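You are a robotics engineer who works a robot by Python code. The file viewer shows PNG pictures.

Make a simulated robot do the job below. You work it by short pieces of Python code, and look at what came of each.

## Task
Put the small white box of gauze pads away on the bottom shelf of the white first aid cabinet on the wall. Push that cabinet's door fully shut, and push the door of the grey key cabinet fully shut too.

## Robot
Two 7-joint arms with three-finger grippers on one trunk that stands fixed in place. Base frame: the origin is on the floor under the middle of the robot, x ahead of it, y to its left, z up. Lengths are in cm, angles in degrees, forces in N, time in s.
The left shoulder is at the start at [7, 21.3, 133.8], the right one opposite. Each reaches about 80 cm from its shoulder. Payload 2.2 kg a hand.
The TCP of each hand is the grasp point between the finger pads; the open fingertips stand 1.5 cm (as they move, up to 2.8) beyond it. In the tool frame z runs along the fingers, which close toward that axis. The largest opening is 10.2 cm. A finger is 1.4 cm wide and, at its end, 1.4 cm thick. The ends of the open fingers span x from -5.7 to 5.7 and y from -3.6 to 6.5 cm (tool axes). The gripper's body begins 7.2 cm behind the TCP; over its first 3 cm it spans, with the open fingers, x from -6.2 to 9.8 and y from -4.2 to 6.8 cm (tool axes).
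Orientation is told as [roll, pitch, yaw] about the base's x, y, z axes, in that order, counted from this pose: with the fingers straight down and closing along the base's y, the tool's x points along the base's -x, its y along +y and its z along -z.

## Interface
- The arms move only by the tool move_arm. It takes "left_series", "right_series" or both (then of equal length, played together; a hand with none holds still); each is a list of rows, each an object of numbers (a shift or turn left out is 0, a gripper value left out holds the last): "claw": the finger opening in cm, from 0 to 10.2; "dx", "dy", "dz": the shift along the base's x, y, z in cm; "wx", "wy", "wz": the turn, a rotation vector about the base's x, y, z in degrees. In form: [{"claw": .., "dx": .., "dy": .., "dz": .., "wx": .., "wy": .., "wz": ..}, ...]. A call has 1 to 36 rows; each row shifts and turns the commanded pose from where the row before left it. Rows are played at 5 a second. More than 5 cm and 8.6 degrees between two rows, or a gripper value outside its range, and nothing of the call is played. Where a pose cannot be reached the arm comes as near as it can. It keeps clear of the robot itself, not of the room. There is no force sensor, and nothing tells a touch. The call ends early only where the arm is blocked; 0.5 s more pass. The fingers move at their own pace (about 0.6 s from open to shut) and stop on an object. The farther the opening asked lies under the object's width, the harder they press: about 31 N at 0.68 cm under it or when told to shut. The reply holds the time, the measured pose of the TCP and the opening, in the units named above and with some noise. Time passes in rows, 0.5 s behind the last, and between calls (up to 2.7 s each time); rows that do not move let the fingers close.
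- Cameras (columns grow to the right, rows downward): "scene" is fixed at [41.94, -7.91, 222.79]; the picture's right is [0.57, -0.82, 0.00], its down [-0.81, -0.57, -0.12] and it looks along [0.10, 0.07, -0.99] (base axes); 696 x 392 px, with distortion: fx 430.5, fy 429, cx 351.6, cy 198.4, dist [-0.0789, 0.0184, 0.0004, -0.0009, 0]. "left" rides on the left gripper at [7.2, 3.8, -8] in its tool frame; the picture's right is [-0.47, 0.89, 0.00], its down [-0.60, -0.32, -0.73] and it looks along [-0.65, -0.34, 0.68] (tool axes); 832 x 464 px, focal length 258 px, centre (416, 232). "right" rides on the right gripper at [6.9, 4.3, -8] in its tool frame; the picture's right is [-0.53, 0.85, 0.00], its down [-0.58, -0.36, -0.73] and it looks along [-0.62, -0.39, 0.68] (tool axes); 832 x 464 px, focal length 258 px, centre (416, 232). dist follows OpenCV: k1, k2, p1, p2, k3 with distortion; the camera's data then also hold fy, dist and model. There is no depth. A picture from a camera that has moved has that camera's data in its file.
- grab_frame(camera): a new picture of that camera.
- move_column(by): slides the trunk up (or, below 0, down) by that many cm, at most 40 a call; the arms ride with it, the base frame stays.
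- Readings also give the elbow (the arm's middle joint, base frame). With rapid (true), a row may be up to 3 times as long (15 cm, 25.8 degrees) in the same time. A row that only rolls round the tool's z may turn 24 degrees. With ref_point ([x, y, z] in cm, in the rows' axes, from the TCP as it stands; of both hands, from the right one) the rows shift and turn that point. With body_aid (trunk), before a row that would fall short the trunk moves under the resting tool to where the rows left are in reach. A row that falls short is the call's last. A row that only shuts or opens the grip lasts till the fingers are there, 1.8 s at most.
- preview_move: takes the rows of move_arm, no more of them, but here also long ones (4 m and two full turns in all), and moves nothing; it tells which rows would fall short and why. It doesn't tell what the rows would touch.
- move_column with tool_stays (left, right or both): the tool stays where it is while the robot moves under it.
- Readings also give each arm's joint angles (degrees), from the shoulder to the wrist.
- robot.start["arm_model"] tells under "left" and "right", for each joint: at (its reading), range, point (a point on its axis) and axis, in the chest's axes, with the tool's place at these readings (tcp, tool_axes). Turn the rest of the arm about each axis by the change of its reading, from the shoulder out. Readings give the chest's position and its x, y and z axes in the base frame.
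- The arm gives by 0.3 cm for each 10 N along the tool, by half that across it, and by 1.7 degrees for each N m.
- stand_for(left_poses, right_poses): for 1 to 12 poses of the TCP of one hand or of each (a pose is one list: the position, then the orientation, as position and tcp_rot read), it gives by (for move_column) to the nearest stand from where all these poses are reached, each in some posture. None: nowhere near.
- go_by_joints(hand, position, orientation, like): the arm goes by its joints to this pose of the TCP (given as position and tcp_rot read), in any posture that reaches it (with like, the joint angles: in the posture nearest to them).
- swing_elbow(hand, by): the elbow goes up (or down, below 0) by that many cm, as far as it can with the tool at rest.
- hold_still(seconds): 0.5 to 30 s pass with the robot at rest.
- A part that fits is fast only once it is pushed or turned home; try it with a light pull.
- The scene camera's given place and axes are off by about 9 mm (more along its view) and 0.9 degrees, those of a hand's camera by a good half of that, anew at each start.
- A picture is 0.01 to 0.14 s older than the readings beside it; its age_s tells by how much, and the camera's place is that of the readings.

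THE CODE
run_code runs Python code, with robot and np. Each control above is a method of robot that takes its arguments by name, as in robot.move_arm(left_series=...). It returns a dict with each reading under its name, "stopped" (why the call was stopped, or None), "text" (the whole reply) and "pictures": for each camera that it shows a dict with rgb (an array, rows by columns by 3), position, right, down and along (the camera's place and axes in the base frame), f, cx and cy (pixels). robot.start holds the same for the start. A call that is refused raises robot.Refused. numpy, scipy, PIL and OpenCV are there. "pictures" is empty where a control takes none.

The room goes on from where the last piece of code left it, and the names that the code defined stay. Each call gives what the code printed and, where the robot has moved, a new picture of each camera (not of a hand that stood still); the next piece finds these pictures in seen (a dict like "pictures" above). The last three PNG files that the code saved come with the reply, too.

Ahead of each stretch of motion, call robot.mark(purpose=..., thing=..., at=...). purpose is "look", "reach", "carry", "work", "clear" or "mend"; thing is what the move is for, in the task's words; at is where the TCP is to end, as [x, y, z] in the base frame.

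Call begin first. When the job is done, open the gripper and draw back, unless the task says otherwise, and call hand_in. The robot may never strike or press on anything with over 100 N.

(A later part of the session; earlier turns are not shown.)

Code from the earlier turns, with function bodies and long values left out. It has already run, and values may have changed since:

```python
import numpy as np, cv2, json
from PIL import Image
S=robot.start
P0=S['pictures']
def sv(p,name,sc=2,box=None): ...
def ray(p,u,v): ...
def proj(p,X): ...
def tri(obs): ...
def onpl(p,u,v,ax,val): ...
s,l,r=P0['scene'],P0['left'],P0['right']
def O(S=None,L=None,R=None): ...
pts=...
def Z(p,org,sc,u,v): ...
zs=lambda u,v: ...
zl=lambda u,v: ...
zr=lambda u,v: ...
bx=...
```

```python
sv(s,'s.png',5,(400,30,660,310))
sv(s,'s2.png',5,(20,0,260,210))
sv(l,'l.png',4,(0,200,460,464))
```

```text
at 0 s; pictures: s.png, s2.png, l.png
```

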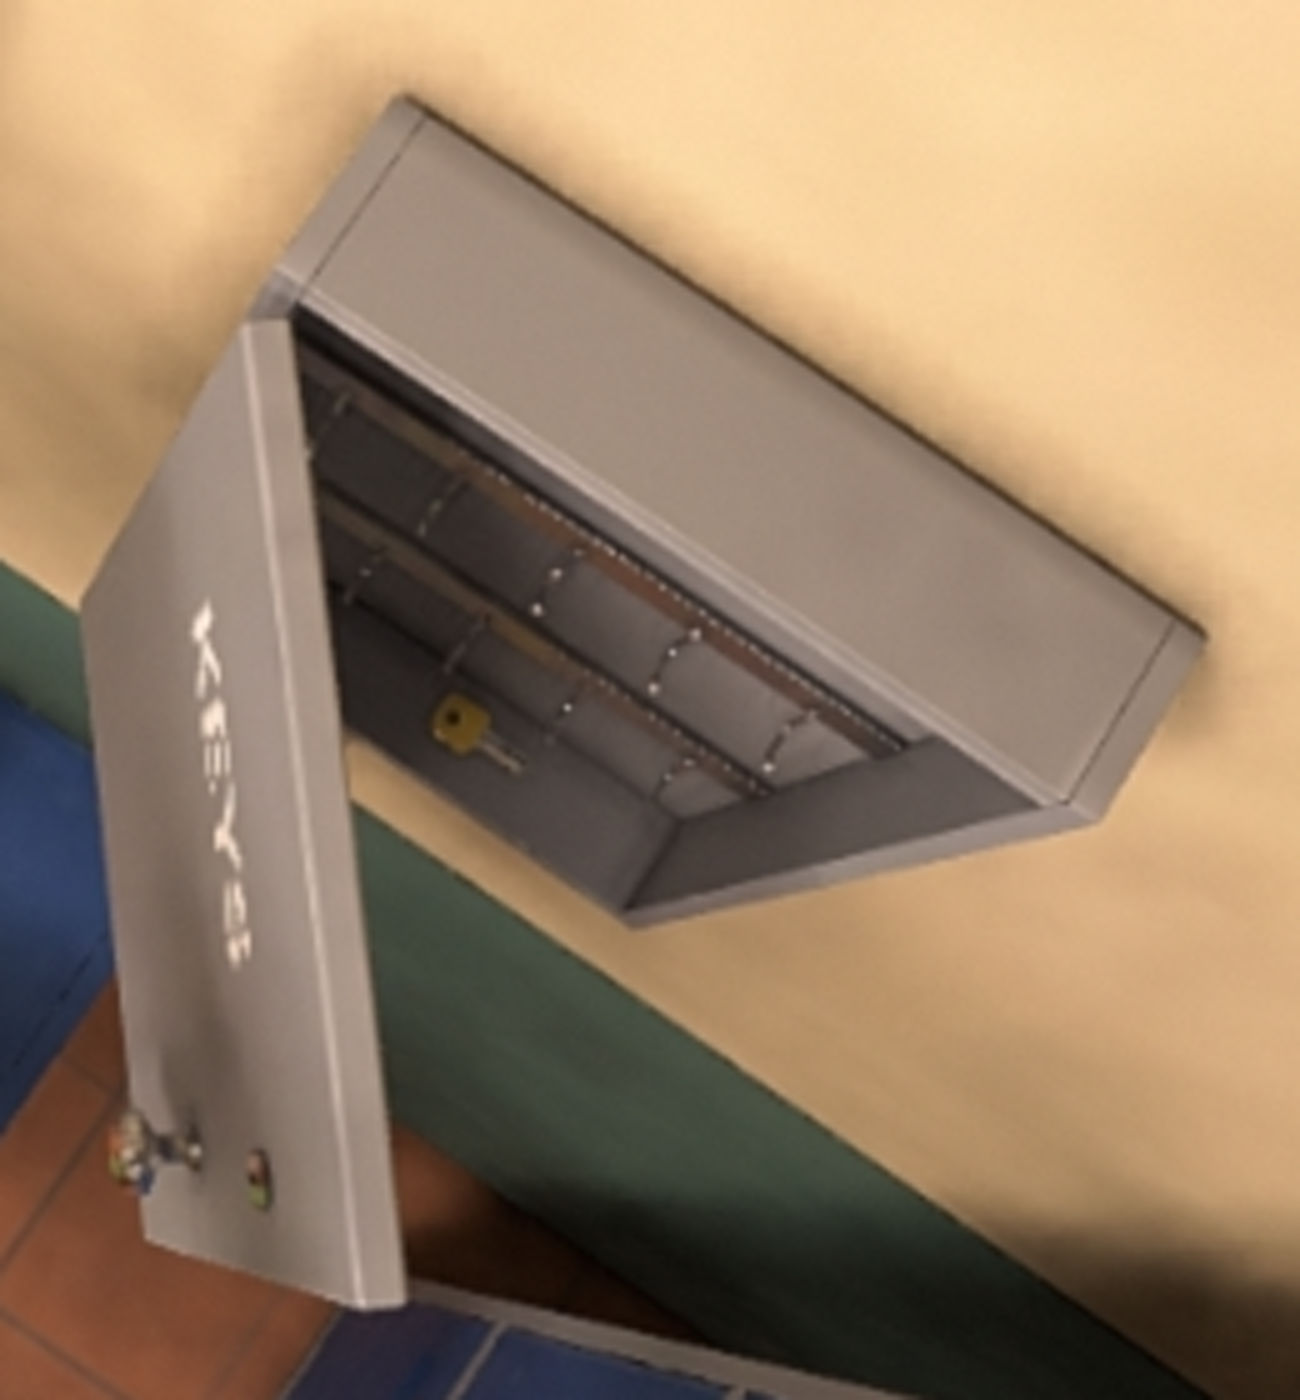

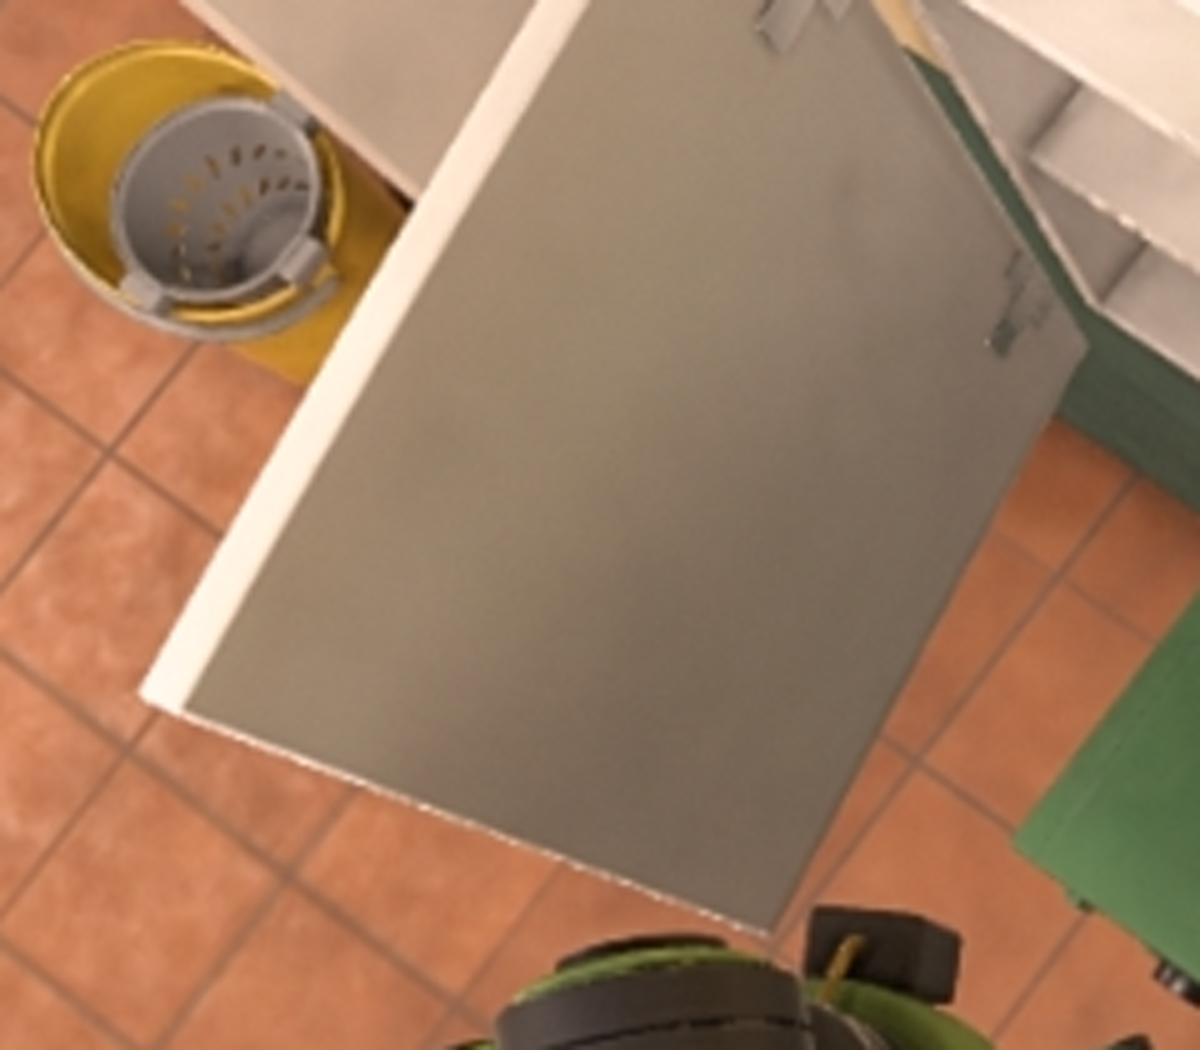

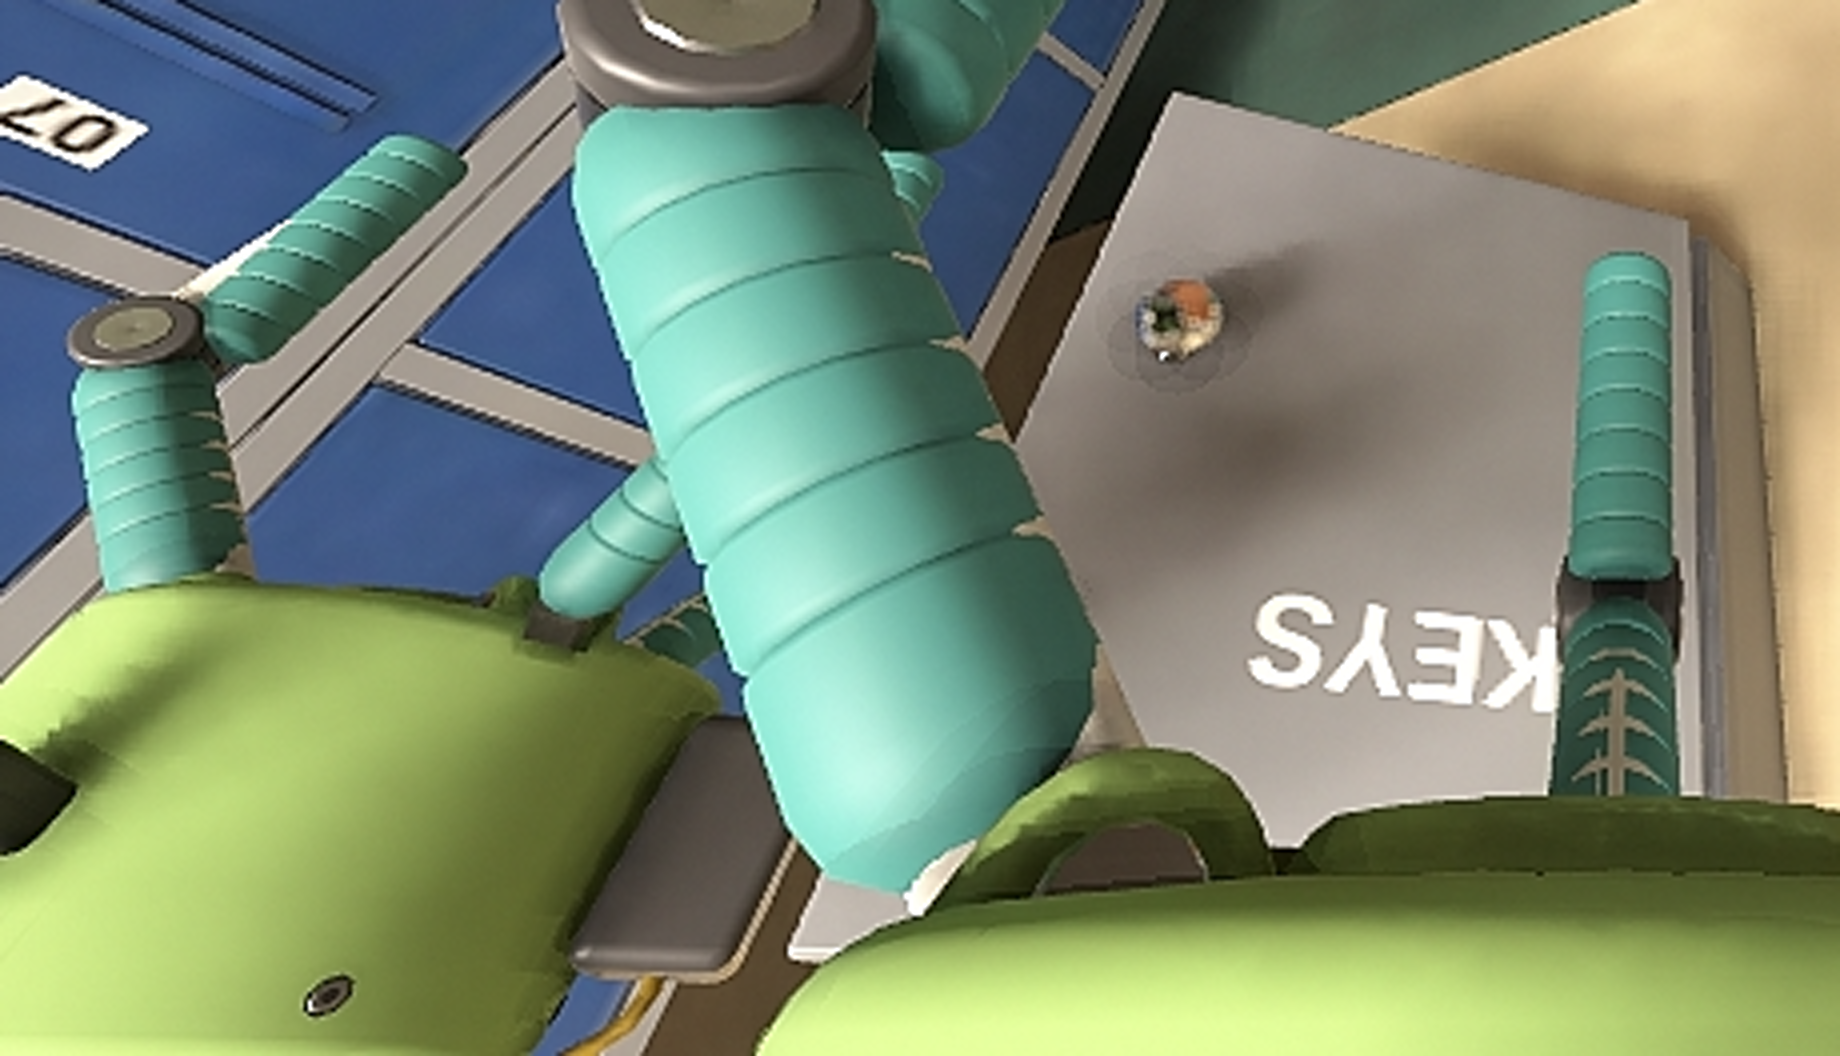

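```python
from scipy.optimize import least_squares
from scipy.spatial.transform import Rotation as Rot
def rz(a): return Rot.from_euler('z',a,degrees=True).as_matrix()
def adj(p,c):  # c: 3 shift (cam axes), 3 rot (cam axes, deg)
    q=dict(p);M=np.stack([p['right'],p['down'],p['along']],1)
    q['position']=p['position']+M@c[:3]
    M2=M@Rot.from_rotvec(np.radians(c[3:])).as_matrix()
    q['right'],q['down'],q['along']=M2.T
    return q
par=dict(psi=0,wall=81,wx=66,wr=12,wl=46,wb=115,wt=159,t=1.3,ts=1,s1=130,s2=144,s0=116,wback=80,
 wda=95,wdw=34,whx=64,why=46,wdt=1.5,
 kx=72,kl=-6,kr=-35,kb=125,kt=161,kda=50,kw=29,khx=70,khy=-6,kdt=1.5,
 bz=59,bn=40,bf=80,bl=5,br=-23,gz=53,gn=40,gf=79,gl=55,gr=13,
 cx=71,cy=-4,ca=0,cl=7.5,cw=2.4,ch=10.5,ly=-50,lx=70)
names=list(par)
class D(dict):
    __getattr__=dict.__getitem__
def boxpt(g,i,j,k): return np.array([g.cx,g.cy,g.bz])+rz(g.ca)@np.array([i*g.cl/2,j*g.cw/2,k*g.ch])
def wdoor(g,u,z,out=0): # inner face; u along door from hinge
    a=np.radians(g.wda);d=np.array([-np.sin(a),-np.cos(a),0]);n=np.array([-np.cos(a),np.sin(a),0])
    return np.array([g.whx,g.why,z])+d*u+n*out
def kdoor(g,u,z,inn=0): # outer face
    a=np.radians(g.kda);d=np.array([-np.sin(a),-np.cos(a),0]);n=np.array([-np.cos(a),np.sin(a),0])
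    return np.array([g.khx,g.khy,z])+d*u-n*inn
OB=[]
def ob(fn,*os,w=1):
    for o in os: OB.append((fn,o[0],o[1],o[2],w))
S1=lambda u,v:Z(s,(0,0),2.5,u,v);L1=lambda u,v:Z(l,(0,0),2,u,v);R1=lambda u,v:Z(r,(0,0),2,u,v)
S2=lambda u,v:Z(s,(170,0),5,u,v);L2=lambda u,v:Z(l,(460,100),4,u,v);R2=lambda u,v:Z(r,(600,40),5,u,v)
S3=lambda u,v:Z(s,(400,30),5,u,v);S4=lambda u,v:Z(s,(20,0),5,u,v);L3=lambda u,v:Z(l,(0,200),4,u,v)
ob(lambda g:[g.wx,g.wr,g.wb],S2(883,670),L2(78,367),R2(106,547))
ob(lambda g:[g.wx,g.wr,g.wt],S2(857,262))
ob(lambda g:[g.wx,g.wr+g.t,g.wt],S2(828,243))
ob(lambda g:[g.wx,g.wl,g.wb],S2(338,305),w=.5)
ob(lambda g:[g.wall,g.wr,g.wb],S2(1030,472),w=.5)
ob(lambda g:[g.wx,g.wl-g.t,g.s0],S2(352,303),L2(795,105))
ob(lambda g:[g.wx,g.wr+g.t,g.s0],L2(103,368),R2(165,540))
ob(lambda g:[g.wback,g.wl-g.t,g.s0],L2(767,285))
ob(lambda g:[g.wback,g.wl-g.t,g.s1],L2(975,475))
ob(lambda g:[g.wback,g.wl-g.t,g.s2],L2(1303,782))
par['sx']=66.5;names=list(par)
ob(lambda g:[g.sx,g.wl-g.t,g.s1],L2(1043,305),S2(283,156))
ob(lambda g:[g.sx,g.wl-g.t,g.s1-g.ts],L2(1020,288))
ob(lambda g:[g.sx,g.wl-g.t,g.s2],L2(1470,620))
ob(lambda g:[g.sx,g.wl-g.t,g.s2-g.ts],L2(1430,590))
ob(lambda g:[g.sx,g.wr+g.t,g.s1],L2(165,570),S2(850,528))
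ob(lambda g:[g.sx,g.wr+g.t,g.s1-g.ts],L2(160,552))
ob(lambda g:[g.sx,g.wr+g.t,g.s2],L2(252,864),S2(840,405))
ob(lambda g:[g.sx,g.wr+g.t,g.s2-g.ts],L2(246,835))
ob(lambda g:wdoor(g,0,g.wb),S4(1088,348),L2(778,62),w=.7)
ob(lambda g:wdoor(g,g.wdw,g.wb),S4(767,935))
ob(lambda g:wdoor(g,g.wdw,g.wt),S4(185,712))
ob(lambda g:wdoor(g,g.wdw,g.wt,g.wdt),S4(138,695))
ob(lambda g:[g.wall,g.kl,g.kt],S3(402,95));ob(lambda g:[g.wall,g.kr,g.kt],S3(1208,638))
ob(lambda g:[g.kx,g.kl,g.kt],S3(277,270));ob(lambda g:[g.kx,g.kr,g.kt],S3(1100,820));ob(lambda g:[g.kx,g.kr,g.kb],S3(636,928))
ob(lambda g:[g.kx,g.kl,g.kb],L3(1705,238),w=.3);ob(lambda g:[g.wall,g.kl,g.kb],L3(1750,278),w=.3)
ob(lambda g:kdoor(g,0,g.kt),S3(245,322));ob(lambda g:kdoor(g,0,g.kt,g.kdt),S3(290,320))
ob(lambda g:kdoor(g,g.kw,g.kt),S3(362,1308),L3(790,952));ob(lambda g:kdoor(g,g.kw,g.kt,g.kdt),S3(407,1304))
ob(lambda g:kdoor(g,g.kw,g.kb),S3(145,1240),L3(1175,92),R1(793,404))
ob(lambda g:kdoor(g,0,g.kb),S3(80,603),L3(1687,220),R1(1096,473))
ob(lambda g:[g.bf,g.bl,g.bz],S2(1057,777),L1(905,273),R1(1044,220))
ob(lambda g:[g.bn,g.bl,g.bz],S1(804,600),L1(809,68))
ob(lambda g:[g.bn,g.br,g.bz],S1(956,706),L1(678,155),R1(795,97))
ob(lambda g:[g.bf,g.br,g.bz],L1(793,328),R1(909,294))
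ob(lambda g:[g.gf,g.gr,g.gz],S2(963,742),L2(38,80),R1(1080,177))
ob(lambda g:[g.gf,g.gl,g.gz],S2(550,462),L1(1154,134),R1(1357,18))
ob(lambda g:[g.gn,g.gl,g.gz],S4(1013,843))
for k,ijk in {'top far-left':(1,1,1),'top far-right':(1,-1,1),'top near-right':(-1,-1,1),'top near-left':(-1,1,1),'bot near-left':(-1,1,0),'bot near-right':(-1,-1,0)}.items():
    ob(lambda g,ijk=ijk:boxpt(g,*ijk),*bx[k])
CAM={id(s):0,id(l):1,id(r):2}
x0=np.r_[[par[n] for n in names],np.zeros(18)]
sig=np.r_[[.5,.5,.8,.55,.55,.55],[.3,.3,.3,.32,.32,.32]*2]
def unpack(x): return D(zip(names,x[:len(names)])),x[len(names):].reshape(3,6)
def res(x):
    g,c=unpack(x);R=rz(g.psi);out=[];cache={}
    for fn,p,u,v,w in OB:
        if id(p) not in cache: cache[id(p)]=adj(p,c[CAM[id(p)]])
        out+=list((proj(cache[id(p)],R@np.array(fn(g),float))[0]-[u,v])*w/.6)
    out+=list(c.ravel()/sig)
    out+=list((x[:len(names)]-x0[:len(names)])/50)
    out+=[(g.wdw-(g.wl-g.wr))/.5,(g.kw-(g.kl-g.kr))/.5]
    return np.array(out)
sol=least_squares(res,x0,loss='soft_l1')
g,c=unpack(sol.x)
sd=np.sqrt(np.diag(np.linalg.inv(sol.jac.T@sol.jac)))
print({n:(round(g[n],2),round(sd[i],2)) for i,n in enumerate(names)});print(c.round(2))
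rr=res(sol.x)[:2*len(OB)].reshape(-1,2)*.6
print(np.sqrt((rr**2).mean()),[(i,rr[i].round(1)) for i in range(len(OB)) if np.abs(rr[i]).max()>1.2])
```

```text
{'psi': (np.float64(0.22), np.float64(0.27)), 'wall': (np.float64(79.15), np.float64(0.6)), 'wx': (np.float64(66.45), np.float64(0.48)), 'wr': (np.float64(11.39), np.float64(0.33)), 'wl': (np.float64(47.03), np.float64(0.58)), 'wb': (np.float64(115.47), np.float64(0.62)), 'wt': (np.float64(160.23), np.float64(0.35)), 't': (np.float64(1.39), np.float64(0.1)), 'ts': (np.float64(1.11), np.float64(0.06)), 's1': (np.float64(131.26), np.float64(0.46)), 's2': (np.float64(146.11), np.float64(0.33)), 's0': (np.float64(116.46), np.float64(0.61)), 'wback': (np.float64(77.31), np.float64(0.61)), 'wda': (np.float64(80.61), np.float64(0.36)), 'wdw': (np.float64(35.26), np.float64(0.43)), 'whx': (np.float64(64.42), np.float64(0.49)), 'why': (np.float64(45.27), np.float64(0.58)), 'wdt': (np.float64(1.66), np.float64(0.2)), 'kx': (np.float64(72.17), np.float64(0.53)), 'kl': (np.float64(-5.81), np.float64(0.34)), 'kr': (np.float64(-35.39), np.float64(0.53)), 'kb': (np.float64(125.57), np.float64(0.5)), 'kt': (np.float64(160.87), np.float64(0.25)), 'kda': (np.float64(50.1), np.float64(0.19)), 'kw': (np.float64(29.34), np.float64(0.33)), 'khx': (np.float64(70.09), np.float64(0.51)), 'khy': (np.float64(-5.88), np.float64(0.33)), 'kdt': (np.float64(1.35), np.float64(0.09)), 'bz': (np.float64(62.85), np.float64(1.39)), 'bn': (np.float64(39.54), np.float64(0.33)), 'bf': (np.float64(78.6), np.float64(0.7)), 'bl': (np.float64(4.84), np.float64(0.38)), 'br': (np.float64(-22.04), np.float64(0.52)), 'gz': (np.float64(56.09), np.float64(1.6)), 'gn': (np.float64(39.84), np.float64(0.42)), 'gf': (np.float64(78.38), np.float64(0.72)), 'gl': (np.float64(54.18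), np.float64(0.79)), 'gr': (np.float64(13.36), np.float64(0.42)), 'cx': (np.float64(70.48), np.float64(0.58)), 'cy': (np.float64(-3.77), np.float64(0.38)), 'ca': (np.float64(3.83), np.float64(0.92)), 'cl': (np.float64(6.87), np.float64(0.17)), 'cw': (np.float64(2.22), np.float64(0.11)), 'ch': (np.float64(10.32), np.float64(0.38)), 'ly': (np.float64(-50.0), np.float64(50.0)), 'lx': (np.float64(70.0), np.float64(50.0)), 'sx': (np.float64(67.11), np.float64(0.49))}
[[ 0.06 -0.45  0.12  0.15 -0.32 -0.41]
 [-0.07  0.04  0.02 -0.62 -0.04  0.02]
 [-0.04 -0.09 -0.07  0.09  0.07  0.3 ]]
0.46656053008882337 [(4, array([-1.2, -0.1])), (20, array([2. , 2.1])), (23, array([1.8, 0.2])), (47, array([-1.4,  0.1]))]
at 0 s; pictures: none, as the robot has not moved
```

```python
sA,lA,rA=[adj(p,c[i]) for i,p in enumerate((s,l,r))]
CC={'scene':c[0].copy(),'left':c[1].copy(),'right':c[2].copy()}
G0=D(g)
def SA(u,v): return (sA,)+S1(u,v)[1:]
print('left-back cabinet floor',onpl(*SA(305,848),2,0),onpl(*SA(205,975),2,0))
print('lockers floor',onpl(*SA(1175,728),2,0),onpl(*SA(1010,970),2,0))
print('bucket',onpl(*SA(150,95),2,30),'counter',onpl(*SA(255,100),2,85))
# the extra box on the right hand
print(tri([(sA,)+S1(830,703)[1:],(lA,)+L3(575,965)[1:]]),tri([(sA,)+S1(882,708)[1:],(lA,)+L3(735,975)[1:]]))
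print('knuckle r',tri([(lA,)+L3(133,328)[1:],(rA,)+R1(353,462)[1:]]),'tip',tri([(lA,)+L3(425,150)[1:],(rA,)+R1(560,297)[1:]]))
AM=S['arm_model']
def fk(h,q,chest=None):
    m=AM[h];R=np.eye(3);t=np.zeros(3);pts=[]
    for i in range(7):
        p=np.array(m['point'][i]);a=np.array(m['axis'][i]);a=a/np.linalg.norm(a)
        pts.append(R@p+t)
        Ri=Rot.from_rotvec(a*np.radians(q[i]-m['at'][i])).as_matrix()
        t=R@(p-Ri@p)+t;R=R@Ri
    pts.append(R@np.array(m['tcp'])+t)
    pts=np.array(pts)
    if chest is not None: pts=pts+np.array(chest)
    return pts,R@np.array(m['tool_axes']).T
R0=np.diag([-1.,1,-1])
def rpy2R(a): return Rot.from_euler('xyz',a,degrees=True).as_matrix()@R0
def R2rpy(R): return Rot.from_matrix(R@R0).as_euler('xyz',degrees=True)
def toolR(yaw,down,roll):
    return rz(yaw)@Rot.from_euler('y',-(90-down),degrees=True).as_matrix()@R0@rz(roll)
Rg=toolR(3.8,20,60);print(Rg.round(2),R2rpy(Rg))
print(robot.stand_for(left_poses=[[68.5,-3.9,69.5]+list(R2rpy(Rg)),[70,24,123]+list(R2rpy(toolR(0,20,60)))]))
rv=Rot.from_matrix(Rg@rpy2R(S['left_tcp_rot']).T).as_rotvec(degrees=True);print(rv)
pv=robot.preview_move(left_series=[dict(dx=36,dy=-16.4,dz=-49,wx=rv[0],wy=rv[1],wz=rv[2])])
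print(pv)
```

```text
left-back cabinet floor [-63.1  64.1   0. ] [-96.4  65.5   0. ]
lockers floor [ 61.  -67.3   0. ] [  1.9 -67.1   0. ]
bucket [ 44.3 172.9  30. ] counter [ 51.8 107.7  85. ]
(array([ 36.6,  -7.8, 162.2]), [0.94, 0.94]) (array([ 39. ,  -9.9, 162.2]), [0.03, 0.03])
knuckle r (array([ 26.8, -14.6, 153.9]), [0.03, 0.03]) tip (array([ 27.6, -14.1, 149.3]), [0.12, 0.12])
[[-0.23  0.26  0.94]
 [ 0.85  0.52  0.06]
 [-0.47  0.81 -0.34]] [ 67.20412274 -28.02432067 -75.02977057]
{'stopped': None, 'text': 'by: None', 'by': None, 'pictures': {}}
[ 38.22894919 -61.65129462 -48.90649982]
{'stopped': None, 'text': 'every row is in reach', 'every row is in reach': '', 'pictures': {}}
at 0 s; pictures: scene
```

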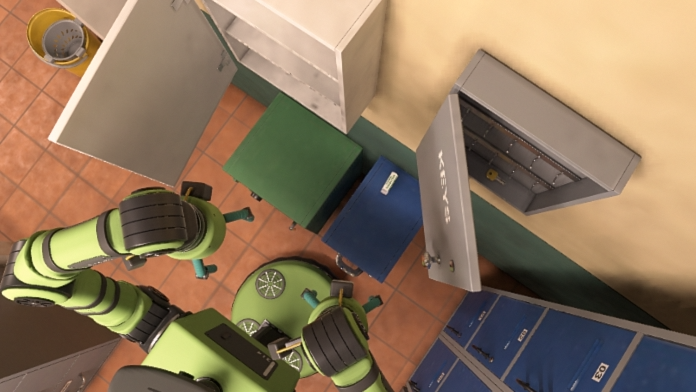

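```python
for pose in ([68.5,-3.9,69.5]+list(R2rpy(Rg)),[70,24,123]+list(R2rpy(toolR(0,20,60))),[70,24,123]+list(R2rpy(toolR(0,10,60)))):
    print(robot.stand_for(left_poses=[[float(x) for x in pose]])['by'])
def ik(h,p,R,chest,q0,wq=0.002,elb=None):
    rg=np.array(AM[h]['range'])
    def f(q):
        pts,Rt=fk(h,q,chest)
        o=[pts[-1]-p,Rot.from_matrix(Rt@R.T).as_rotvec()*20,(q-q0)*wq]
        if elb is not None:o.append((pts[3]-elb)*.02)
        return np.concatenate(o)
    so=least_squares(f,np.clip(q0,rg[:,0]+.01,rg[:,1]-.01),bounds=(rg[:,0],rg[:,1]))
    return so.x,np.linalg.norm(so.fun[:6])
rng=np.random.default_rng(0)
def sols(h,p,R,chest,n=25):
    rg=np.array(AM[h]['range']);out=[]
    for i in range(n):
        q,e=ik(h,np.array(p,float),R,chest,rng.uniform(rg[:,0],rg[:,1]),wq=1e-5)
        if e<.1: out.append(q)
    out.sort(key=lambda q:fk(h,q,chest)[0][3][2])
    for q in out: print(q.round(0),fk(h,q,chest)[0][3].round(0))
np.set_printoptions(suppress=True,linewidth=160)
print('grasp');sols('left',[68.5,-3.9,69.5],Rg,[0,0,97])
print('place');sols('left',[70,24,123],toolR(0,20,60),[0,0,97])
```

```text
-50.0
0.0
0.0
grasp
[ 35. -19. -28.  59. -50. -47.  -4.] [25. 10. 75.]
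[ 36. -18. -30.  59. -48. -48.  -3.] [25. 11. 75.]
[ 33. -23. -21.  59. 125.  43. 172.] [24.  9. 76.]
[  43.  -10.  -49.   59.  144.   56. -172.] [28. 14. 77.]
[ 47.  -7. -57.  59. -30. -58.  13.] [30. 15. 78.]
[ 52.  -4. -67.  59. -23. -61.  20.] [31. 17. 79.]
[  57.   -2.  -77.   59.  164.   63. -154.] [32. 17. 81.]
[  79.   -5. -117.   59.   13.  -64.   52.] [36. 16. 90.]
[  81.   -6. -121.   59. -164.   63. -125.] [36. 16. 91.]
[  81.   -6. -121.   59. -164.   63. -125.] [36. 16. 91.]
[  81.   -6. -121.   59. -164.   63. -125.] [36. 16. 91.]
[  83.   -8. -126.   59. -161.   62. -122.] [36. 15. 92.]
place
[ 103.   10.  -14.   53. -164.   84.  125.] [ 35.  26. 106.]
[104.  -6.  20.  53. 164.  84. 108.] [ 36.  19. 107.]
[ 107.   19.  -35.   53. -146.   80.  135.] [ 34.  29. 108.]
[ 109.   21.  -41.   53. -141.   78.  137.] [ 34.  30. 108.]
[109.  21. -43.  53.  40. -78. -42.] [ 34.  30. 109.]
[113.  24. -53.  53.  48. -75. -39.] [ 33.  31. 110.]
[ 115.   25.  -59.   53. -127.   73.  143.] [ 32.  32. 110.]
[117. -20.  64.  53. 127.  73.  91.] [ 32.  13. 111.]
[122.  28. -77.  53.  66. -66. -33.] [ 30.  33. 112.]
[ 137.   27. -113.   53.   92.  -52.  -30.] [ 27.  33. 117.]
[ 138.   27. -114.   53.   93.  -51.  -30.] [ 27.  32. 117.]
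[138. -21. 114.  53. -91. -53. -97.] [ 27.  13. 118.]
[142. -19. 125.  53.  79.  48.  84.] [ 26.  14. 119.]
at 0 s; pictures: scene
```

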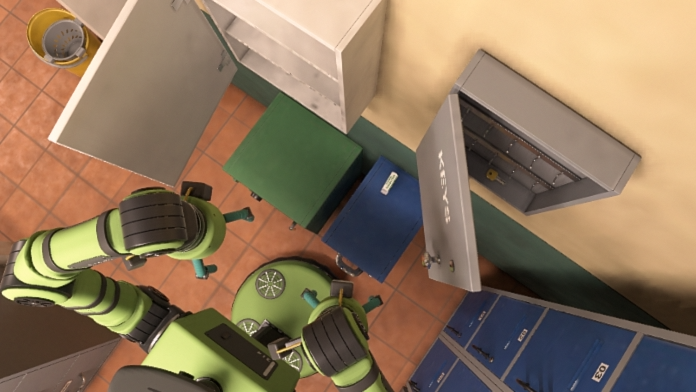

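```python
def spheres(h,q,chest,gap=10):
    pts,R=fk(h,q,chest);sh,el,wr,tcp=pts[1],pts[3],pts[5],pts[7];o=[]
    for a in np.linspace(0,1,6):o.append(('upper',sh+(el-sh)*a,6));o.append(('fore',el+(wr-el)*a,5.5))
    return o+hand_sph(tcp,R,gap)
def hand_sph(tcp,R,gap):
    o=[]
    for z in (-18,-15,-12):o.append(('hand',tcp+R@[0,0,z],5.5))
    o.append(('cam',tcp+R@[7.2,3.8,-9],2.8));o.append(('aux',tcp+R@[-5,2.7,-11],2.5))
    rr_=gap/2+.7;ext=1.5+1.3*min(1,(10.2-gap)/6)
    for a in (90,210,330):
        e=np.array([np.cos(np.radians(a)),np.sin(np.radians(a)),0])
        o.append(('tip',tcp+R@(e*rr_+[0,0,ext-.7]),.7));o.append(('knuckle',tcp+R@(e*(rr_+1.2)+[0,0,ext-5]),1.1))
        o.append(('prox',tcp+R@(e*(rr_+1.2+3.3)/2+[0,0,(ext-5-8)/2]),1.0));o.append(('base',tcp+R@(e*3.8+[0,0,-8.2]),1.6))
    return o
def dbox(p,lo,hi):
    d=np.maximum(np.array(lo)-p,p-np.array(hi));return np.linalg.norm(np.maximum(d,0))+min(d.max(),0)
def ddoor(p,hx,hy,a,w,th,z0,z1): # hinge on the outer face
    a=np.radians(a);d=np.array([-np.sin(a),-np.cos(a)]);n=np.array([-np.cos(a),np.sin(a)]);v=p[:2]-[hx,hy]
    return dbox(np.array([v@d,v@n,p[2]]),[0,-th,z0],[w,0,z1])
RM=dict(wa=80.6,ka=50.1,wh=(64.0,47.15),kh=(70.1,-5.6))
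def obst(p):
    return {'wdoor':ddoor(p,*RM['wh'],RM['wa'],35.5,1.7,115.5,160.2),'kdoor':ddoor(p,*RM['kh'],RM['ka'],29.5,1.4,125.5,161),
     'wcab':dbox(p,[66.4,11.6,115.5],[80,47.3,160.2]),'kcab':dbox(p,[72.2,-35.2,125.5],[80,-5.5,161]),
     'blue':dbox(p,[39.5,-22,0],[79,5,63]),'green':dbox(p,[39.8,13.4,0],[79,54.5,56.5]),'lock':dbox(p,[-50,-120,0],[62,-63,190]),'wall':79.2-p[0]}
def clear(sp):
    b={}
    for n,p,rad in sp:
        for k,d in obst(p).items():
            if k not in b or d-rad<b[k][0]: b[k]=(round(float(d-rad),1),n)
    return b
CH=[0,0,97.8]
qL0=np.array(S['left_joint angles']);qR0=np.array(S['right_joint angles'])
spR=spheres('right',qR0,CH)
def selfd(a,b): return round(min(np.linalg.norm(p-p2)-r1-r2 for _,p,r1 in a for _,p2,r2 in b),1)
Rg=toolR(3.8,15,60);pre=np.array([55,-4.2,75.5])
for e in ([22,25,72],[25,22,74],[28,24,80]):
    q1,er=ik('left',pre,Rg,CH,np.array([40,5,-50,90,-30,-50,10.]),wq=1e-4,elb=np.array(e));print(q1.round(0),round(er,3),fk('left',q1,CH)[0][3].round(0))
q1,er=ik('left',pre,Rg,CH,np.array([40,5,-50,90,-30,-50,10.]),wq=1e-4,elb=np.array([25,22,74]))
p0=fk('left',qL0,CH)[0][-1]
for a in np.linspace(0,1,11):
    q=qL0+(q1-qL0)*a;pts,R=fk('left',q,CH);sp=spheres('left',q,CH)
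    u=(pre-p0)/np.linalg.norm(pre-p0);v=pts[-1]-p0
    print(round(a,1),pts[-1].round(0),pts[3].round(0),round(np.linalg.norm(v-u*(v@u)),1),selfd(sp,spR),{k:v for k,v in clear(sp).items() if v[0]<12})
```

```text
[ 33.   1. -63.  99. -38. -82.   6.] 0.004 [25. 19. 73.]
[ 36.   3. -67.  99. -36. -85.   9.] 0.001 [26. 20. 74.]
[ 50.   7. -81.  99. -25. -92.  21.] 0.001 [30. 22. 78.]
0.0 [ 33.  13. 119.] [ 14.  28. 126.] 0.0 12.9 {}
0.1 [ 40.   5. 113.] [ 20.  27. 124.] 5.8 3.6 {'wdoor': (9.4, 'upper')}
0.2 [ 44.  -4. 107.] [ 26.  26. 121.] 11.1 3.6 {'wdoor': (7.8, 'upper')}
0.3 [ 47. -12. 102.] [ 31.  25. 116.] 16.5 3.6 {'wdoor': (8.4, 'upper')}
0.4 [ 48. -18.  99.] [ 34.  25. 111.] 21.6 3.9 {'wdoor': (10.5, 'upper')}
0.5 [ 49. -23.  98.] [ 37.  24. 104.] 25.4 5.7 {}
0.6 [ 51. -24.  97.] [37. 23. 98.] 26.8 8.6 {}
0.7 [ 54. -23.  96.] [36. 22. 91.] 25.0 13.3 {}
0.8 [ 57. -19.  91.] [34. 22. 85.] 19.9 19.8 {}
0.9 [ 58. -12.  84.] [31. 21. 79.] 11.5 23.7 {}
1.0 [55. -4. 75.] [26. 20. 74.] 0.0 24.3 {'blue': (6.5, 'knuckle')}
at 0 s; pictures: none, as the robot has not moved
```

```python
def evalpath(h,q0,q1,other,n=11):
    p0=fk(h,q0,CH)[0][-1];p1=fk(h,q1,CH)[0][-1];u=(p1-p0)/np.linalg.norm(p1-p0);dev=0;sd_=99;cl={}
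    for a in np.linspace(0,1,n):
        q=q0+(q1-q0)*a;pts,R=fk(h,q,CH);sp=spheres(h,q,CH);v=pts[-1]-p0
        dev=max(dev,np.linalg.norm(v-u*np.clip(v@u,0,np.linalg.norm(p1-p0))));sd_=min(sd_,selfd(sp,other))
        for k,v in clear(sp).items():
            if k not in cl or v[0]<cl[k][0]:cl[k]=v
    return round(dev,1),sd_,{k:v for k,v in cl.items() if v[0]<12}
for tp,yw,dn,ro in (([54,2,78],-20,15,60),([54,2,78],-25,25,60),([52,6,80],-25,25,60),([52,6,80],-35,25,60),([50,8,84],-30,30,50),([55,0,77],-10,20,60)):
  for e in ([18,28,72],[24,30,78],[27,32,90]):
    q1,er=ik('left',np.array(tp,float),toolR(yw,dn,ro),CH,np.array([40,5,-50,90,-30,-50,10.]),wq=1e-4,elb=np.array(e))
    print(tp,yw,dn,q1.round(0),fk('left',q1,CH)[0][3].round(0),evalpath('left',qL0,q1,spR))
```

```text
[54, 2, 78] -20 15 [ 19.  17. -40. 121. -10. -57. -26.] [19. 28. 71.] (np.float64(27.7), np.float64(0.6), {'wdoor': (6.3, 'upper'), 'blue': (9.2, 'knuckle')})
[54, 2, 78] -20 15 [ 34.  29. -58. 121. -12. -61.  -4.] [24. 34. 76.] (np.float64(23.4), np.float64(1.9), {'wdoor': (4.4, 'upper'), 'blue': (9.2, 'knuckle')})
[54, 2, 78] -20 15 [ 70.  35. -98. 121. -11. -68.  32.] [32. 36. 88.] (np.float64(17.2), np.float64(4.4), {'wdoor': (2.3, 'upper'), 'blue': (9.2, 'knuckle')})
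[54, 2, 78] -25 25 [ 22.  14. -35. 122.   7. -68. -39.] [21. 27. 71.] (np.float64(29.6), np.float64(-1.1), {'wdoor': (6.7, 'upper'), 'blue': (9.5, 'tip')})
[54, 2, 78] -25 25 [ 34.  26. -49. 122.   8. -66. -21.] [24. 33. 76.] (np.float64(25.6), np.float64(-0.6), {'wdoor': (4.9, 'upper'), 'blue': (9.5, 'tip')})
[54, 2, 78] -25 25 [ 68.  38. -88. 122.   8. -62.  16.] [31. 38. 88.] (np.float64(19.0), np.float64(2.6), {'wdoor': (1.9, 'upper'), 'blue': (9.5, 'tip')})
[52, 6, 80] -25 25 [ 18.  16. -26. 130.  12. -73. -45.] [19. 28. 71.] (np.float64(30.7), np.float64(-0.5), {'wdoor': (6.5, 'upper'), 'kdoor': (11.6, 'tip')})
[52, 6, 80] -25 25 [ 27.  29. -38. 130.  13. -70. -28.] [22. 34. 75.] (np.float64(27.1), np.float64(-2.7), {'wdoor': (4.5, 'upper')})
[52, 6, 80] -25 25 [ 66.  47. -83. 130.  11. -62.  12.] [28. 41. 89.] (np.float64(19.5), np.float64(2.7), {'wdoor': (0.3, 'upper')})
[52, 6, 80] -35 25 [ 17.  15. -19. 128.  28. -71. -59.] [18. 28. 71.] (np.float64(30.1), np.float64(-0.9), {'wdoor': (6.5, 'upper'), 'kdoor': (9.8, 'tip')})
[52, 6, 80] -35 25 [ 24.  29. -30. 128.  29. -64. -44.] [20. 34. 74.] (np.float64(26.8), np.float64(-1.5), {'wdoor': (4.6, 'upper')})
[52, 6, 80] -35 25 [ 63.  51. -78. 128.  19. -47.   0.] [26. 43. 89.] (np.float64(18.2), np.float64(2.3), {'wdoor': (-0.4, 'upper')})
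[50, 8, 84] -30 30 [ 24.  13. -17. 135.  25. -90. -42.] [21. 27. 72.] (np.float64(31.9), np.float64(-1.7), {'wdoor': (6.8, 'upper'), 'kdoor': (8.8, 'tip')})
[50, 8, 84] -30 30 [ 28.  24. -24. 135.  29. -85. -31.] [22. 33. 74.] (np.float64(29.4), np.float64(-2.0), {'wdoor': (5.2, 'upper'), 'kdoor': (10.0, 'tip')})
[50, 8, 84] -30 30 [ 53.  49. -56. 135.  33. -67.  -1.] [25. 42. 86.] (np.float64(22.7), np.float64(-0.9), {'wdoor': (0.7, 'upper')})
[55, 0, 77] -10 20 [ 26.  10. -48. 115. -20. -71. -16.] [22. 25. 72.] (np.float64(29.0), np.float64(0.9), {'wdoor': (7.0, 'upper'), 'blue': (8.4, 'tip')})
[55, 0, 77] -10 20 [ 40.  19. -64. 115. -15. -77.   2.] [27. 29. 76.] (np.float64(25.2), np.float64(1.1), {'wdoor': (5.8, 'upper'), 'blue': (8.4, 'tip')})
[55, 0, 77] -10 20 [ 69.  25. -94. 115.  -4. -81.  31.] [34. 31. 87.] (np.float64(20.6), np.float64(2.7), {'wdoor': (4.5, 'upper'), 'blue': (8.4, 'tip')})
at 0 s; pictures: none, as the robot has not moved
```

```python
def longrows(poses,p0,Rs):
    rows=[];p=np.array(p0,float);R=Rs
    for q,Rq in poses:
        q=np.array(q,float);d=q-p;w=Rot.from_matrix(Rq@R.T).as_rotvec(degrees=True)
        rows.append(dict(dx=d[0],dy=d[1],dz=d[2],wx=w[0],wy=w[1],wz=w[2]));p=q;R=Rq
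    return [{k:float(v) for k,v in r_.items()} for r_ in rows]
CH=[0,0,93.8];spR=spheres('right',qR0,CH)
pL=np.array(S['left_position'])-[0,0,40];RL=rpy2R(S['left_tcp_rot'])
Rg=toolR(3.8,15,60);Rp=toolR(0,15,60)
seq=[([55,-4,76],Rg),([68.6,-3.2,68.8],Rg),([66,-3,76],Rg),([57,22,120],Rp),([58,24,123.7],Rp),([69.5,24,123.7],Rp),([69.5,24,122.3],Rp)]
print(robot.preview_move(left_series=longrows(seq,pL,RL))['text'])
```

```text
left hand would fall short: row 4, 5, 6, 7 (row 4: joint 1, 7 at its end (1 is at the shoulder); short by 3.0 cm and 0.0 degrees; another posture of the arm reaches the last pose; with body_aid the robot looks for a place from which the rows are in reach)
at 0 s; pictures: scene
```

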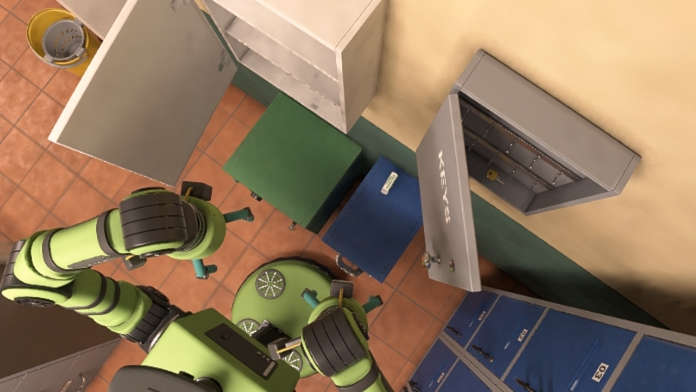

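```python
def ypr(R):
    z=R[:,2];yw=np.degrees(np.arctan2(z[1],z[0]));dn=np.degrees(np.arcsin(-z[2]))
    M=toolR(yw,dn,0).T@R;return np.round([yw,dn,np.degrees(np.arctan2(M[1,0],M[0,0]))],1)
def sim(h,q,poses,n=12,show=True,other=None,gap=10):
    q=np.array(q,float);pts,R=fk(h,q,CH);p=pts[-1]
    for P,Rq in poses:
        P=np.array(P,float);w=Rot.from_matrix(Rq@R.T).as_rotvec()
        for a in np.linspace(0,1,n+1)[1:]:
            q,e=ik(h,p+(P-p)*a,Rot.from_rotvec(w*a).as_matrix()@R,CH,q,wq=.003)
            if show and (abs(a*3-round(a*3))<1e-6):
                sp=spheres(h,q,CH,gap);pp=fk(h,q,CH)[0]
                print(pp[-1].round(0),q.round(0),pp[3].round(0),round(e,2),selfd(sp,other) if other else '',{k:v for k,v in clear(sp).items() if v[0]<8})
        p=P;R=Rq
    return q
pre=np.array([55,-3.5,75.5])
for W1,o in (([46,2,92],(-35,45,0)),([46,2,92],(-35,45,-40)),([47,2,90],(-40,40,-10)),([48,2,88],(-35,40,0))):
    print(W1,o);qa=sim('left',qL0,[(W1,toolR(*o))],other=spR)
    for e in ([26,20,74],[33,25,84]):
        q1,er=ik('left',pre,Rg,CH,np.array([40,5,-50,90,-30,-50,10.]),wq=1e-4,elb=np.array(e))
        print('  ->',q1.round(0),evalpath('left',qa,q1,spR))
```

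```text
[46, 2, 92] (-35, 45, 0)
[ 37.   9. 108.] [ 169.   24. -126.   94.  -30.   85. -140.] [ 14.  32. 121.] 0.0 9.1 {}
[ 42.   6. 100.] [ 166.   28. -128.  114.  -45.   55. -139.] [ 16.  33. 120.] 0.0 7.3 {}
[46.  2. 92.] [ 164.   17. -144.  126.  -77.   15. -122.] [ 17.  29. 121.] 0.0 9.8 {}
  -> [ 41.   4. -66. 105. -31. -90.   5.] (np.float64(27.7), np.float64(5.3), {'wdoor': (7.1, 'upper'), 'blue': (6.5, 'knuckle')})
  -> [  69.    9.  -94.  105.   -6. -100.   35.] (np.float64(21.2), np.float64(6.4), {'wdoor': (6.9, 'upper'), 'blue': (6.5, 'knuckle')})
[46, 2, 92] (-35, 45, -40)
[ 37.   9. 108.] [ 170.   25. -129.   94.  -26.   84. -130.] [ 14.  32. 121.] 0.0 9.1 {}
[ 42.   6. 100.] [ 168.   26. -134.  113.  -37.   51. -121.] [ 15.  33. 121.] 0.0 7.9 {}
[46.  2. 92.] [ 166.   13. -147.  126.  -68.   11.  -88.] [ 16.  27. 122.] 0.01 9.8 {}
  -> [ 41.   4. -66. 105. -31. -90.   5.] (np.float64(28.1), np.float64(4.6), {'wdoor': (8.7, 'upper'), 'blue': (6.5, 'knuckle')})
  -> [  69.    9.  -94.  105.   -6. -100.   35.] (np.float64(21.0), np.float64(5.6), {'wdoor': (8.3, 'upper'), 'blue': (6.5, 'knuckle')})
[47, 2, 90] (-40, 40, -10)
[ 37.   9. 107.] [ 169.   26. -127.   97.  -30.   82. -139.] [ 14.  32. 121.] 0.0 9.4 {}
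[42.  6. 98.] [ 165.   30. -131.  117.  -47.   47. -136.] [ 16.  34. 120.] 0.0 8.6 {}
[47.  2. 90.] [ 150.   29. -136.  128. -109.   23.  -95.] [ 22.  34. 117.] 0.01 12.5 {'wdoor': (2.8, 'upper')}
  -> [ 41.   4. -66. 105. -31. -90.   5.] (np.float64(26.5), np.float64(4.3), {'wdoor': (1.6, 'upper'), 'blue': (6.5, 'knuckle')})
  -> [  69.    9.  -94.  105.   -6. -100.   35.] (np.float64(20.9), np.float64(6.2), {'wdoor': (1.6, 'upper'), 'blue': (6.5, 'knuckle')})
[48, 2, 88] (-35, 40, 0)
[ 38.   9. 106.] [ 169.   25. -127.   98.  -32.   81. -139.] [ 14.  32. 121.] 0.0 8.9 {}
[43.  6. 97.] [ 165.   27. -132.  119.  -52.   46. -135.] [ 16.  33. 120.] 0.0 8.3 {}
[48.  2. 88.] [ 146.   27. -134.  129. -120.   29.  -92.] [ 24.  33. 116.] 0.0 12.7 {'wdoor': (2.0, 'upper')}
  -> [ 41.   4. -66. 105. -31. -90.   5.] (np.float64(28.6), np.float64(5.0), {'wdoor': (2.0, 'upper'), 'blue': (6.5, 'knuckle')})
  -> [  69.    9.  -94.  105.   -6. -100.   35.] (np.float64(23.0), np.float64(7.5), {'wdoor': (1.8, 'upper'), 'blue': (6.5, 'knuckle')})
at 0 s; pictures: none, as the robot has not moved
```

```python
out=[]
for tp,yw,dn in (([56,-3,76],3.8,15),([58,-3,77],0,20),([58,-2,79],-5,25),([60,-3,80],0,30),([58,-1,78],-10,20),([58,-4,82],-10,25),([60,-3.5,77],0,15)):
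  for e in ([30,18,78],[34,20,85],[35,18,92],[34,16,98]):
    q1,er=ik('left',np.array(tp,float),toolR(yw,dn,60),CH,np.array([70,5,-90,90,0,-70,30.]),wq=1e-4,elb=np.array(e))
    print(tp,yw,dn,q1.round(0),fk('left',q1,CH)[0][3].round(0),*evalpath('left',qL0,q1,spR))
```

```text
[56, -3, 76] 3.8 15 [ 52.   8. -75. 104. -22. -94.  15.] [31. 23. 76.] 25.5 1.5 {'wdoor': (7.6, 'upper'), 'blue': (7.0, 'knuckle')}
[56, -3, 76] 3.8 15 [ 73.   9. -97. 104.  -2. -99.  38.] [36. 23. 85.] 22.8 2.3 {'wdoor': (7.3, 'upper'), 'blue': (7.0, 'knuckle')}
[56, -3, 76] 3.8 15 [  91.    4. -115.  104.   15.  -96.   58.] [37. 21. 93.] 21.5 1.8 {'wdoor': (8.4, 'upper'), 'blue': (7.0, 'knuckle')}
[56, -3, 76] 3.8 15 [ 105.   -4. -128.  104.   28.  -90.   73.] [ 36.  17. 100.] 20.7 1.1 {'wdoor': (10.0, 'upper'), 'blue': (7.0, 'knuckle')}
[58, -3, 77] 0 20 [ 49.   7. -65. 103. -16. -88.   4.] [31. 22. 75.] 27.2 -0.4 {'wdoor': (7.8, 'upper'), 'blue': (8.4, 'tip')}
[58, -3, 77] 0 20 [ 72.  12. -89. 103.   2. -91.  29.] [36. 25. 84.] 23.4 1.7 {'wdoor': (6.9, 'upper'), 'blue': (8.4, 'tip')}
[58, -3, 77] 0 20 [  92.    9. -110.  103.   18.  -88.   50.] [37. 23. 94.] 21.3 1.5 {'wdoor': (7.6, 'upper'), 'blue': (8.4, 'tip')}
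[58, -3, 77] 0 20 [ 108.    0. -127.  103.   29.  -80.   68.] [ 36.  19. 101.] 19.9 1.4 {'wdoor': (9.5, 'upper'), 'blue': (8.4, 'tip')}
[58, -2, 79] -5 25 [ 46.   6. -54. 108.  -9. -88.  -9.] [30. 22. 74.] 29.3 -2.4 {'wdoor': (7.8, 'upper'), 'blue': (10.5, 'tip')}
[58, -2, 79] -5 25 [ 68.  16. -77. 108.   7. -88.  16.] [35. 27. 83.] 24.6 -0.2 {'wdoor': (6.4, 'upper'), 'blue': (10.5, 'tip')}
[58, -2, 79] -5 25 [  91.   16. -102.  108.   21.  -82.   39.] [37. 27. 94.] 21.6 -0.0 {'wdoor': (6.2, 'upper'), 'blue': (10.5, 'tip')}
[58, -2, 79] -5 25 [ 111.    8. -124.  108.   32.  -72.   61.] [ 36.  23. 103.] 19.4 -0.0 {'wdoor': (8.3, 'upper'), 'blue': (10.5, 'tip')}
[60, -3, 80] 0 30 [ 51.  -1. -51.  98.  -8. -93. -10.] [31. 19. 76.] 31.3 -2.2 {'wdoor': (8.6, 'upper'), 'kdoor': (10.6, 'knuckle'), 'blue': (11.6, 'tip')}
[60, -3, 80] 0 30 [ 68.   9. -71.  98.  10. -92.  11.] [35. 23. 83.] 27.2 -0.4 {'wdoor': (7.5, 'upper'), 'kdoor': (10.8, 'knuckle'), 'blue': (11.6, 'tip')}
[60, -3, 80] 0 30 [ 87.  12. -93.  98.  27. -86.  31.] [37. 25. 92.] 24.4 -0.1 {'wdoor': (7.2, 'upper'), 'kdoor': (11.1, 'knuckle'), 'blue': (11.6, 'tip')}
[60, -3, 80] 0 30 [ 107.    7. -115.   98.   41.  -73.   49.] [ 36.  22. 102.] 22.2 -0.1 {'wdoor': (8.4, 'upper'), 'kdoor': (11.0, 'cam'), 'blue': (11.6, 'tip')}
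[58, -1, 78] -10 20 [ 42.  12. -54. 111. -10. -78. -10.] [28. 25. 73.] 27.7 -1.5 {'wdoor': (7.1, 'upper'), 'blue': (9.4, 'tip')}
[58, -1, 78] -10 20 [ 70.  22. -84. 111.   3. -80.  21.] [34. 30. 84.] 22.0 0.9 {'wdoor': (5.4, 'upper'), 'blue': (9.4, 'tip')}
[58, -1, 78] -10 20 [  97.   18. -114.  111.   14.  -76.   50.] [36. 28. 96.] 18.5 1.1 {'wdoor': (5.9, 'upper'), 'blue': (9.4, 'tip')}
[58, -1, 78] -10 20 [ 115.    5. -135.  111.   21.  -68.   73.] [ 35.  22. 105.] 16.4 0.9 {'wdoor': (8.8, 'upper'), 'blue': (9.4, 'tip')}
[58, -4, 82] -10 25 [ 48.   3. -50. 108.  -5. -88. -16.] [31. 21. 75.] 29.6 -1.8 {'wdoor': (8.2, 'upper')}
[58, -4, 82] -10 25 [ 66.  13. -70. 108.   9. -87.   7.] [35. 26. 83.] 24.9 -1.2 {'wdoor': (6.8, 'upper')}
[58, -4, 82] -10 25 [ 87.  17. -92. 108.  22. -81.  28.] [37. 27. 92.] 21.7 -1.1 {'wdoor': (6.2, 'upper')}
[58, -4, 82] -10 25 [ 110.   11. -116.  108.   32.  -70.   50.] [ 36.  25. 103.] 19.1 -0.6 {'wdoor': (7.5, 'upper')}
[60, -3.5, 77] 0 15 [ 50.   6. -66.  98. -21. -82.   8.] [31. 22. 75.] 26.4 0.3 {'wdoor': (7.8, 'upper'), 'blue': (8.0, 'knuckle')}
[60, -3.5, 77] 0 15 [ 72.  11. -92.  98.  -3. -88.  32.] [36. 24. 85.] 22.4 2.4 {'wdoor': (7.1, 'upper'), 'blue': (8.0, 'knuckle')}
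[60, -3.5, 77] 0 15 [  92.    6. -114.   98.   13.  -86.   53.] [37. 22. 94.] 20.3 2.4 {'wdoor': (8.1, 'upper'), 'blue': (8.0, 'knuckle')}
[60, -3.5, 77] 0 15 [ 106.   -2. -130.   98.   25.  -80.   70.] [ 36.  18. 100.] 19.1 2.0 {'wdoor': (9.8, 'upper'), 'blue': (8.0, 'knuckle')}
at 0 s; pictures: none, as the robot has not moved
```

```python
im=cv2.resize(s['rgb'],None,fx=4,fy=4,interpolation=cv2.INTER_CUBIC)
pts,_=fk('left',qL0,S['chest position'])
for i,rad in ((1,6),(3,5),(5,5)):
    u=(proj(sA,pts[i])[0]+.5)*4;d=(pts[i]-sA['position'])@sA['along']
    cv2.circle(im,(int(u[0]),int(u[1])),int(rad*430/d*4),(255,0,0),2);cv2.circle(im,(int(u[0]),int(u[1])),4,(255,0,0),-1)
Image.fromarray(im[650:1568,0:1400]).save('a.png')
tail=[([56,-3.5,75],Rg),([68.6,-3.2,68.8],Rg),([66,-3,76],Rg),([57,22,120],Rp),([58,24,123.7],Rp),([69.5,24,123.7],Rp),([69.5,24,122.3],Rp)]
for W1 in ([48,0,88],[52,-4,82]):
  for yw in (-55,-45,-35):
    for dn in (25,40,55):
        t=robot.preview_move(left_series=longrows([(W1,toolR(yw,dn,20))]+tail,pL,RL))['text']
        print(W1,yw,dn,t[:130])
```

```text
[48, 0, 88] -55 25 left hand would fall short: row 5, 6, 7, 8 (row 5: joint 1, 7 at its end (1 is at the shoulder); short by 3.1 cm and 0.0 degrees; 
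[48, 0, 88] -55 40 left hand would fall short: row 5, 6, 7, 8 (row 5: joint 1, 7 at its end (1 is at the shoulder); short by 2.2 cm and 1.0 degrees; 
[48, 0, 88] -55 55 left hand would fall short: row 1, 5, 6, 7, 8 (row 1: joint 7 at its end (1 is at the shoulder); short by 1.0 cm and 2.0 degrees; 
[48, 0, 88] -45 25 left hand would fall short: row 5, 6, 7, 8 (row 5: joint 1, 7 at its end (1 is at the shoulder); short by 2.1 cm and 1.0 degrees; 
[48, 0, 88] -45 40 left hand would fall short: row 5, 6, 7, 8 (row 5: joint 1, 7 at its end (1 is at the shoulder); short by 2.3 cm and 1.0 degrees; 
[48, 0, 88] -45 55 left hand would fall short: row 5, 6, 7, 8 (row 5: joint 1, 7 at its end (1 is at the shoulder); short by 2.3 cm and 1.0 degrees; 
[48, 0, 88] -35 25 left hand would fall short: row 5, 6, 7, 8 (row 5: joint 1, 7 at its end (1 is at the shoulder); short by 2.3 cm and 1.0 degrees; 
[48, 0, 88] -35 40 left hand would fall short: row 5, 6, 7, 8 (row 5: joint 1, 7 at its end (1 is at the shoulder); short by 2.2 cm and 1.0 degrees; 
[48, 0, 88] -35 55 left hand would fall short: row 5, 6, 7, 8 (row 5: joint 1, 7 at its end (1 is at the shoulder); short by 2.2 cm and 1.0 degrees; 
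[52, -4, 82] -55 25 left hand would fall short: row 5, 6, 7, 8 (row 5: joint 1, 7 at its end (1 is at the shoulder); short by 3.1 cm and 0.0 degrees; 
[52, -4, 82] -55 40 left hand would fall short: row 5, 6, 7, 8 (row 5: joint 1, 7 at its end (1 is at the shoulder); short by 2.2 cm and 1.0 degrees; 
[52, -4, 82] -55 55 left hand would fall short: row 1, 5, 6, 7, 8 (row 1: joint 7 at its end (1 is at the shoulder); short by 1.6 cm and 3.0 degrees; 
[52, -4, 82] -45 25 left hand would fall short: row 5, 6, 7, 8 (row 5: joint 1, 7 at its end (1 is at the shoulder); short by 2.1 cm and 1.0 degrees; 
[52, -4, 82] -45 40 left hand would fall short: row 5, 6, 7, 8 (row 5: joint 1, 7 at its end (1 is at the shoulder); short by 2.3 cm and 1.0 degrees; 
[52, -4, 82] -45 55 left hand would fall short: row 5, 6, 7, 8 (row 5: joint 1, 7 at its end (1 is at the shoulder); short by 2.3 cm and 1.0 degrees; 
[52, -4, 82] -35 25 left hand would fall short: row 5, 6, 7, 8 (row 5: joint 1, 7 at its end (1 is at the shoulder); short by 2.3 cm and 1.0 degrees; 
[52, -4, 82] -35 40 left hand would fall short: row 5, 6, 7, 8 (row 5: joint 1, 7 at its end (1 is at the shoulder); short by 2.2 cm and 1.0 degrees; 
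[52, -4, 82] -35 55 left hand would fall short: row 5, 6, 7, 8 (row 5: joint 1, 7 at its end (1 is at the shoulder); short by 2.3 cm and 1.0 degrees;
at 0 s; pictures: scene, a.png
```

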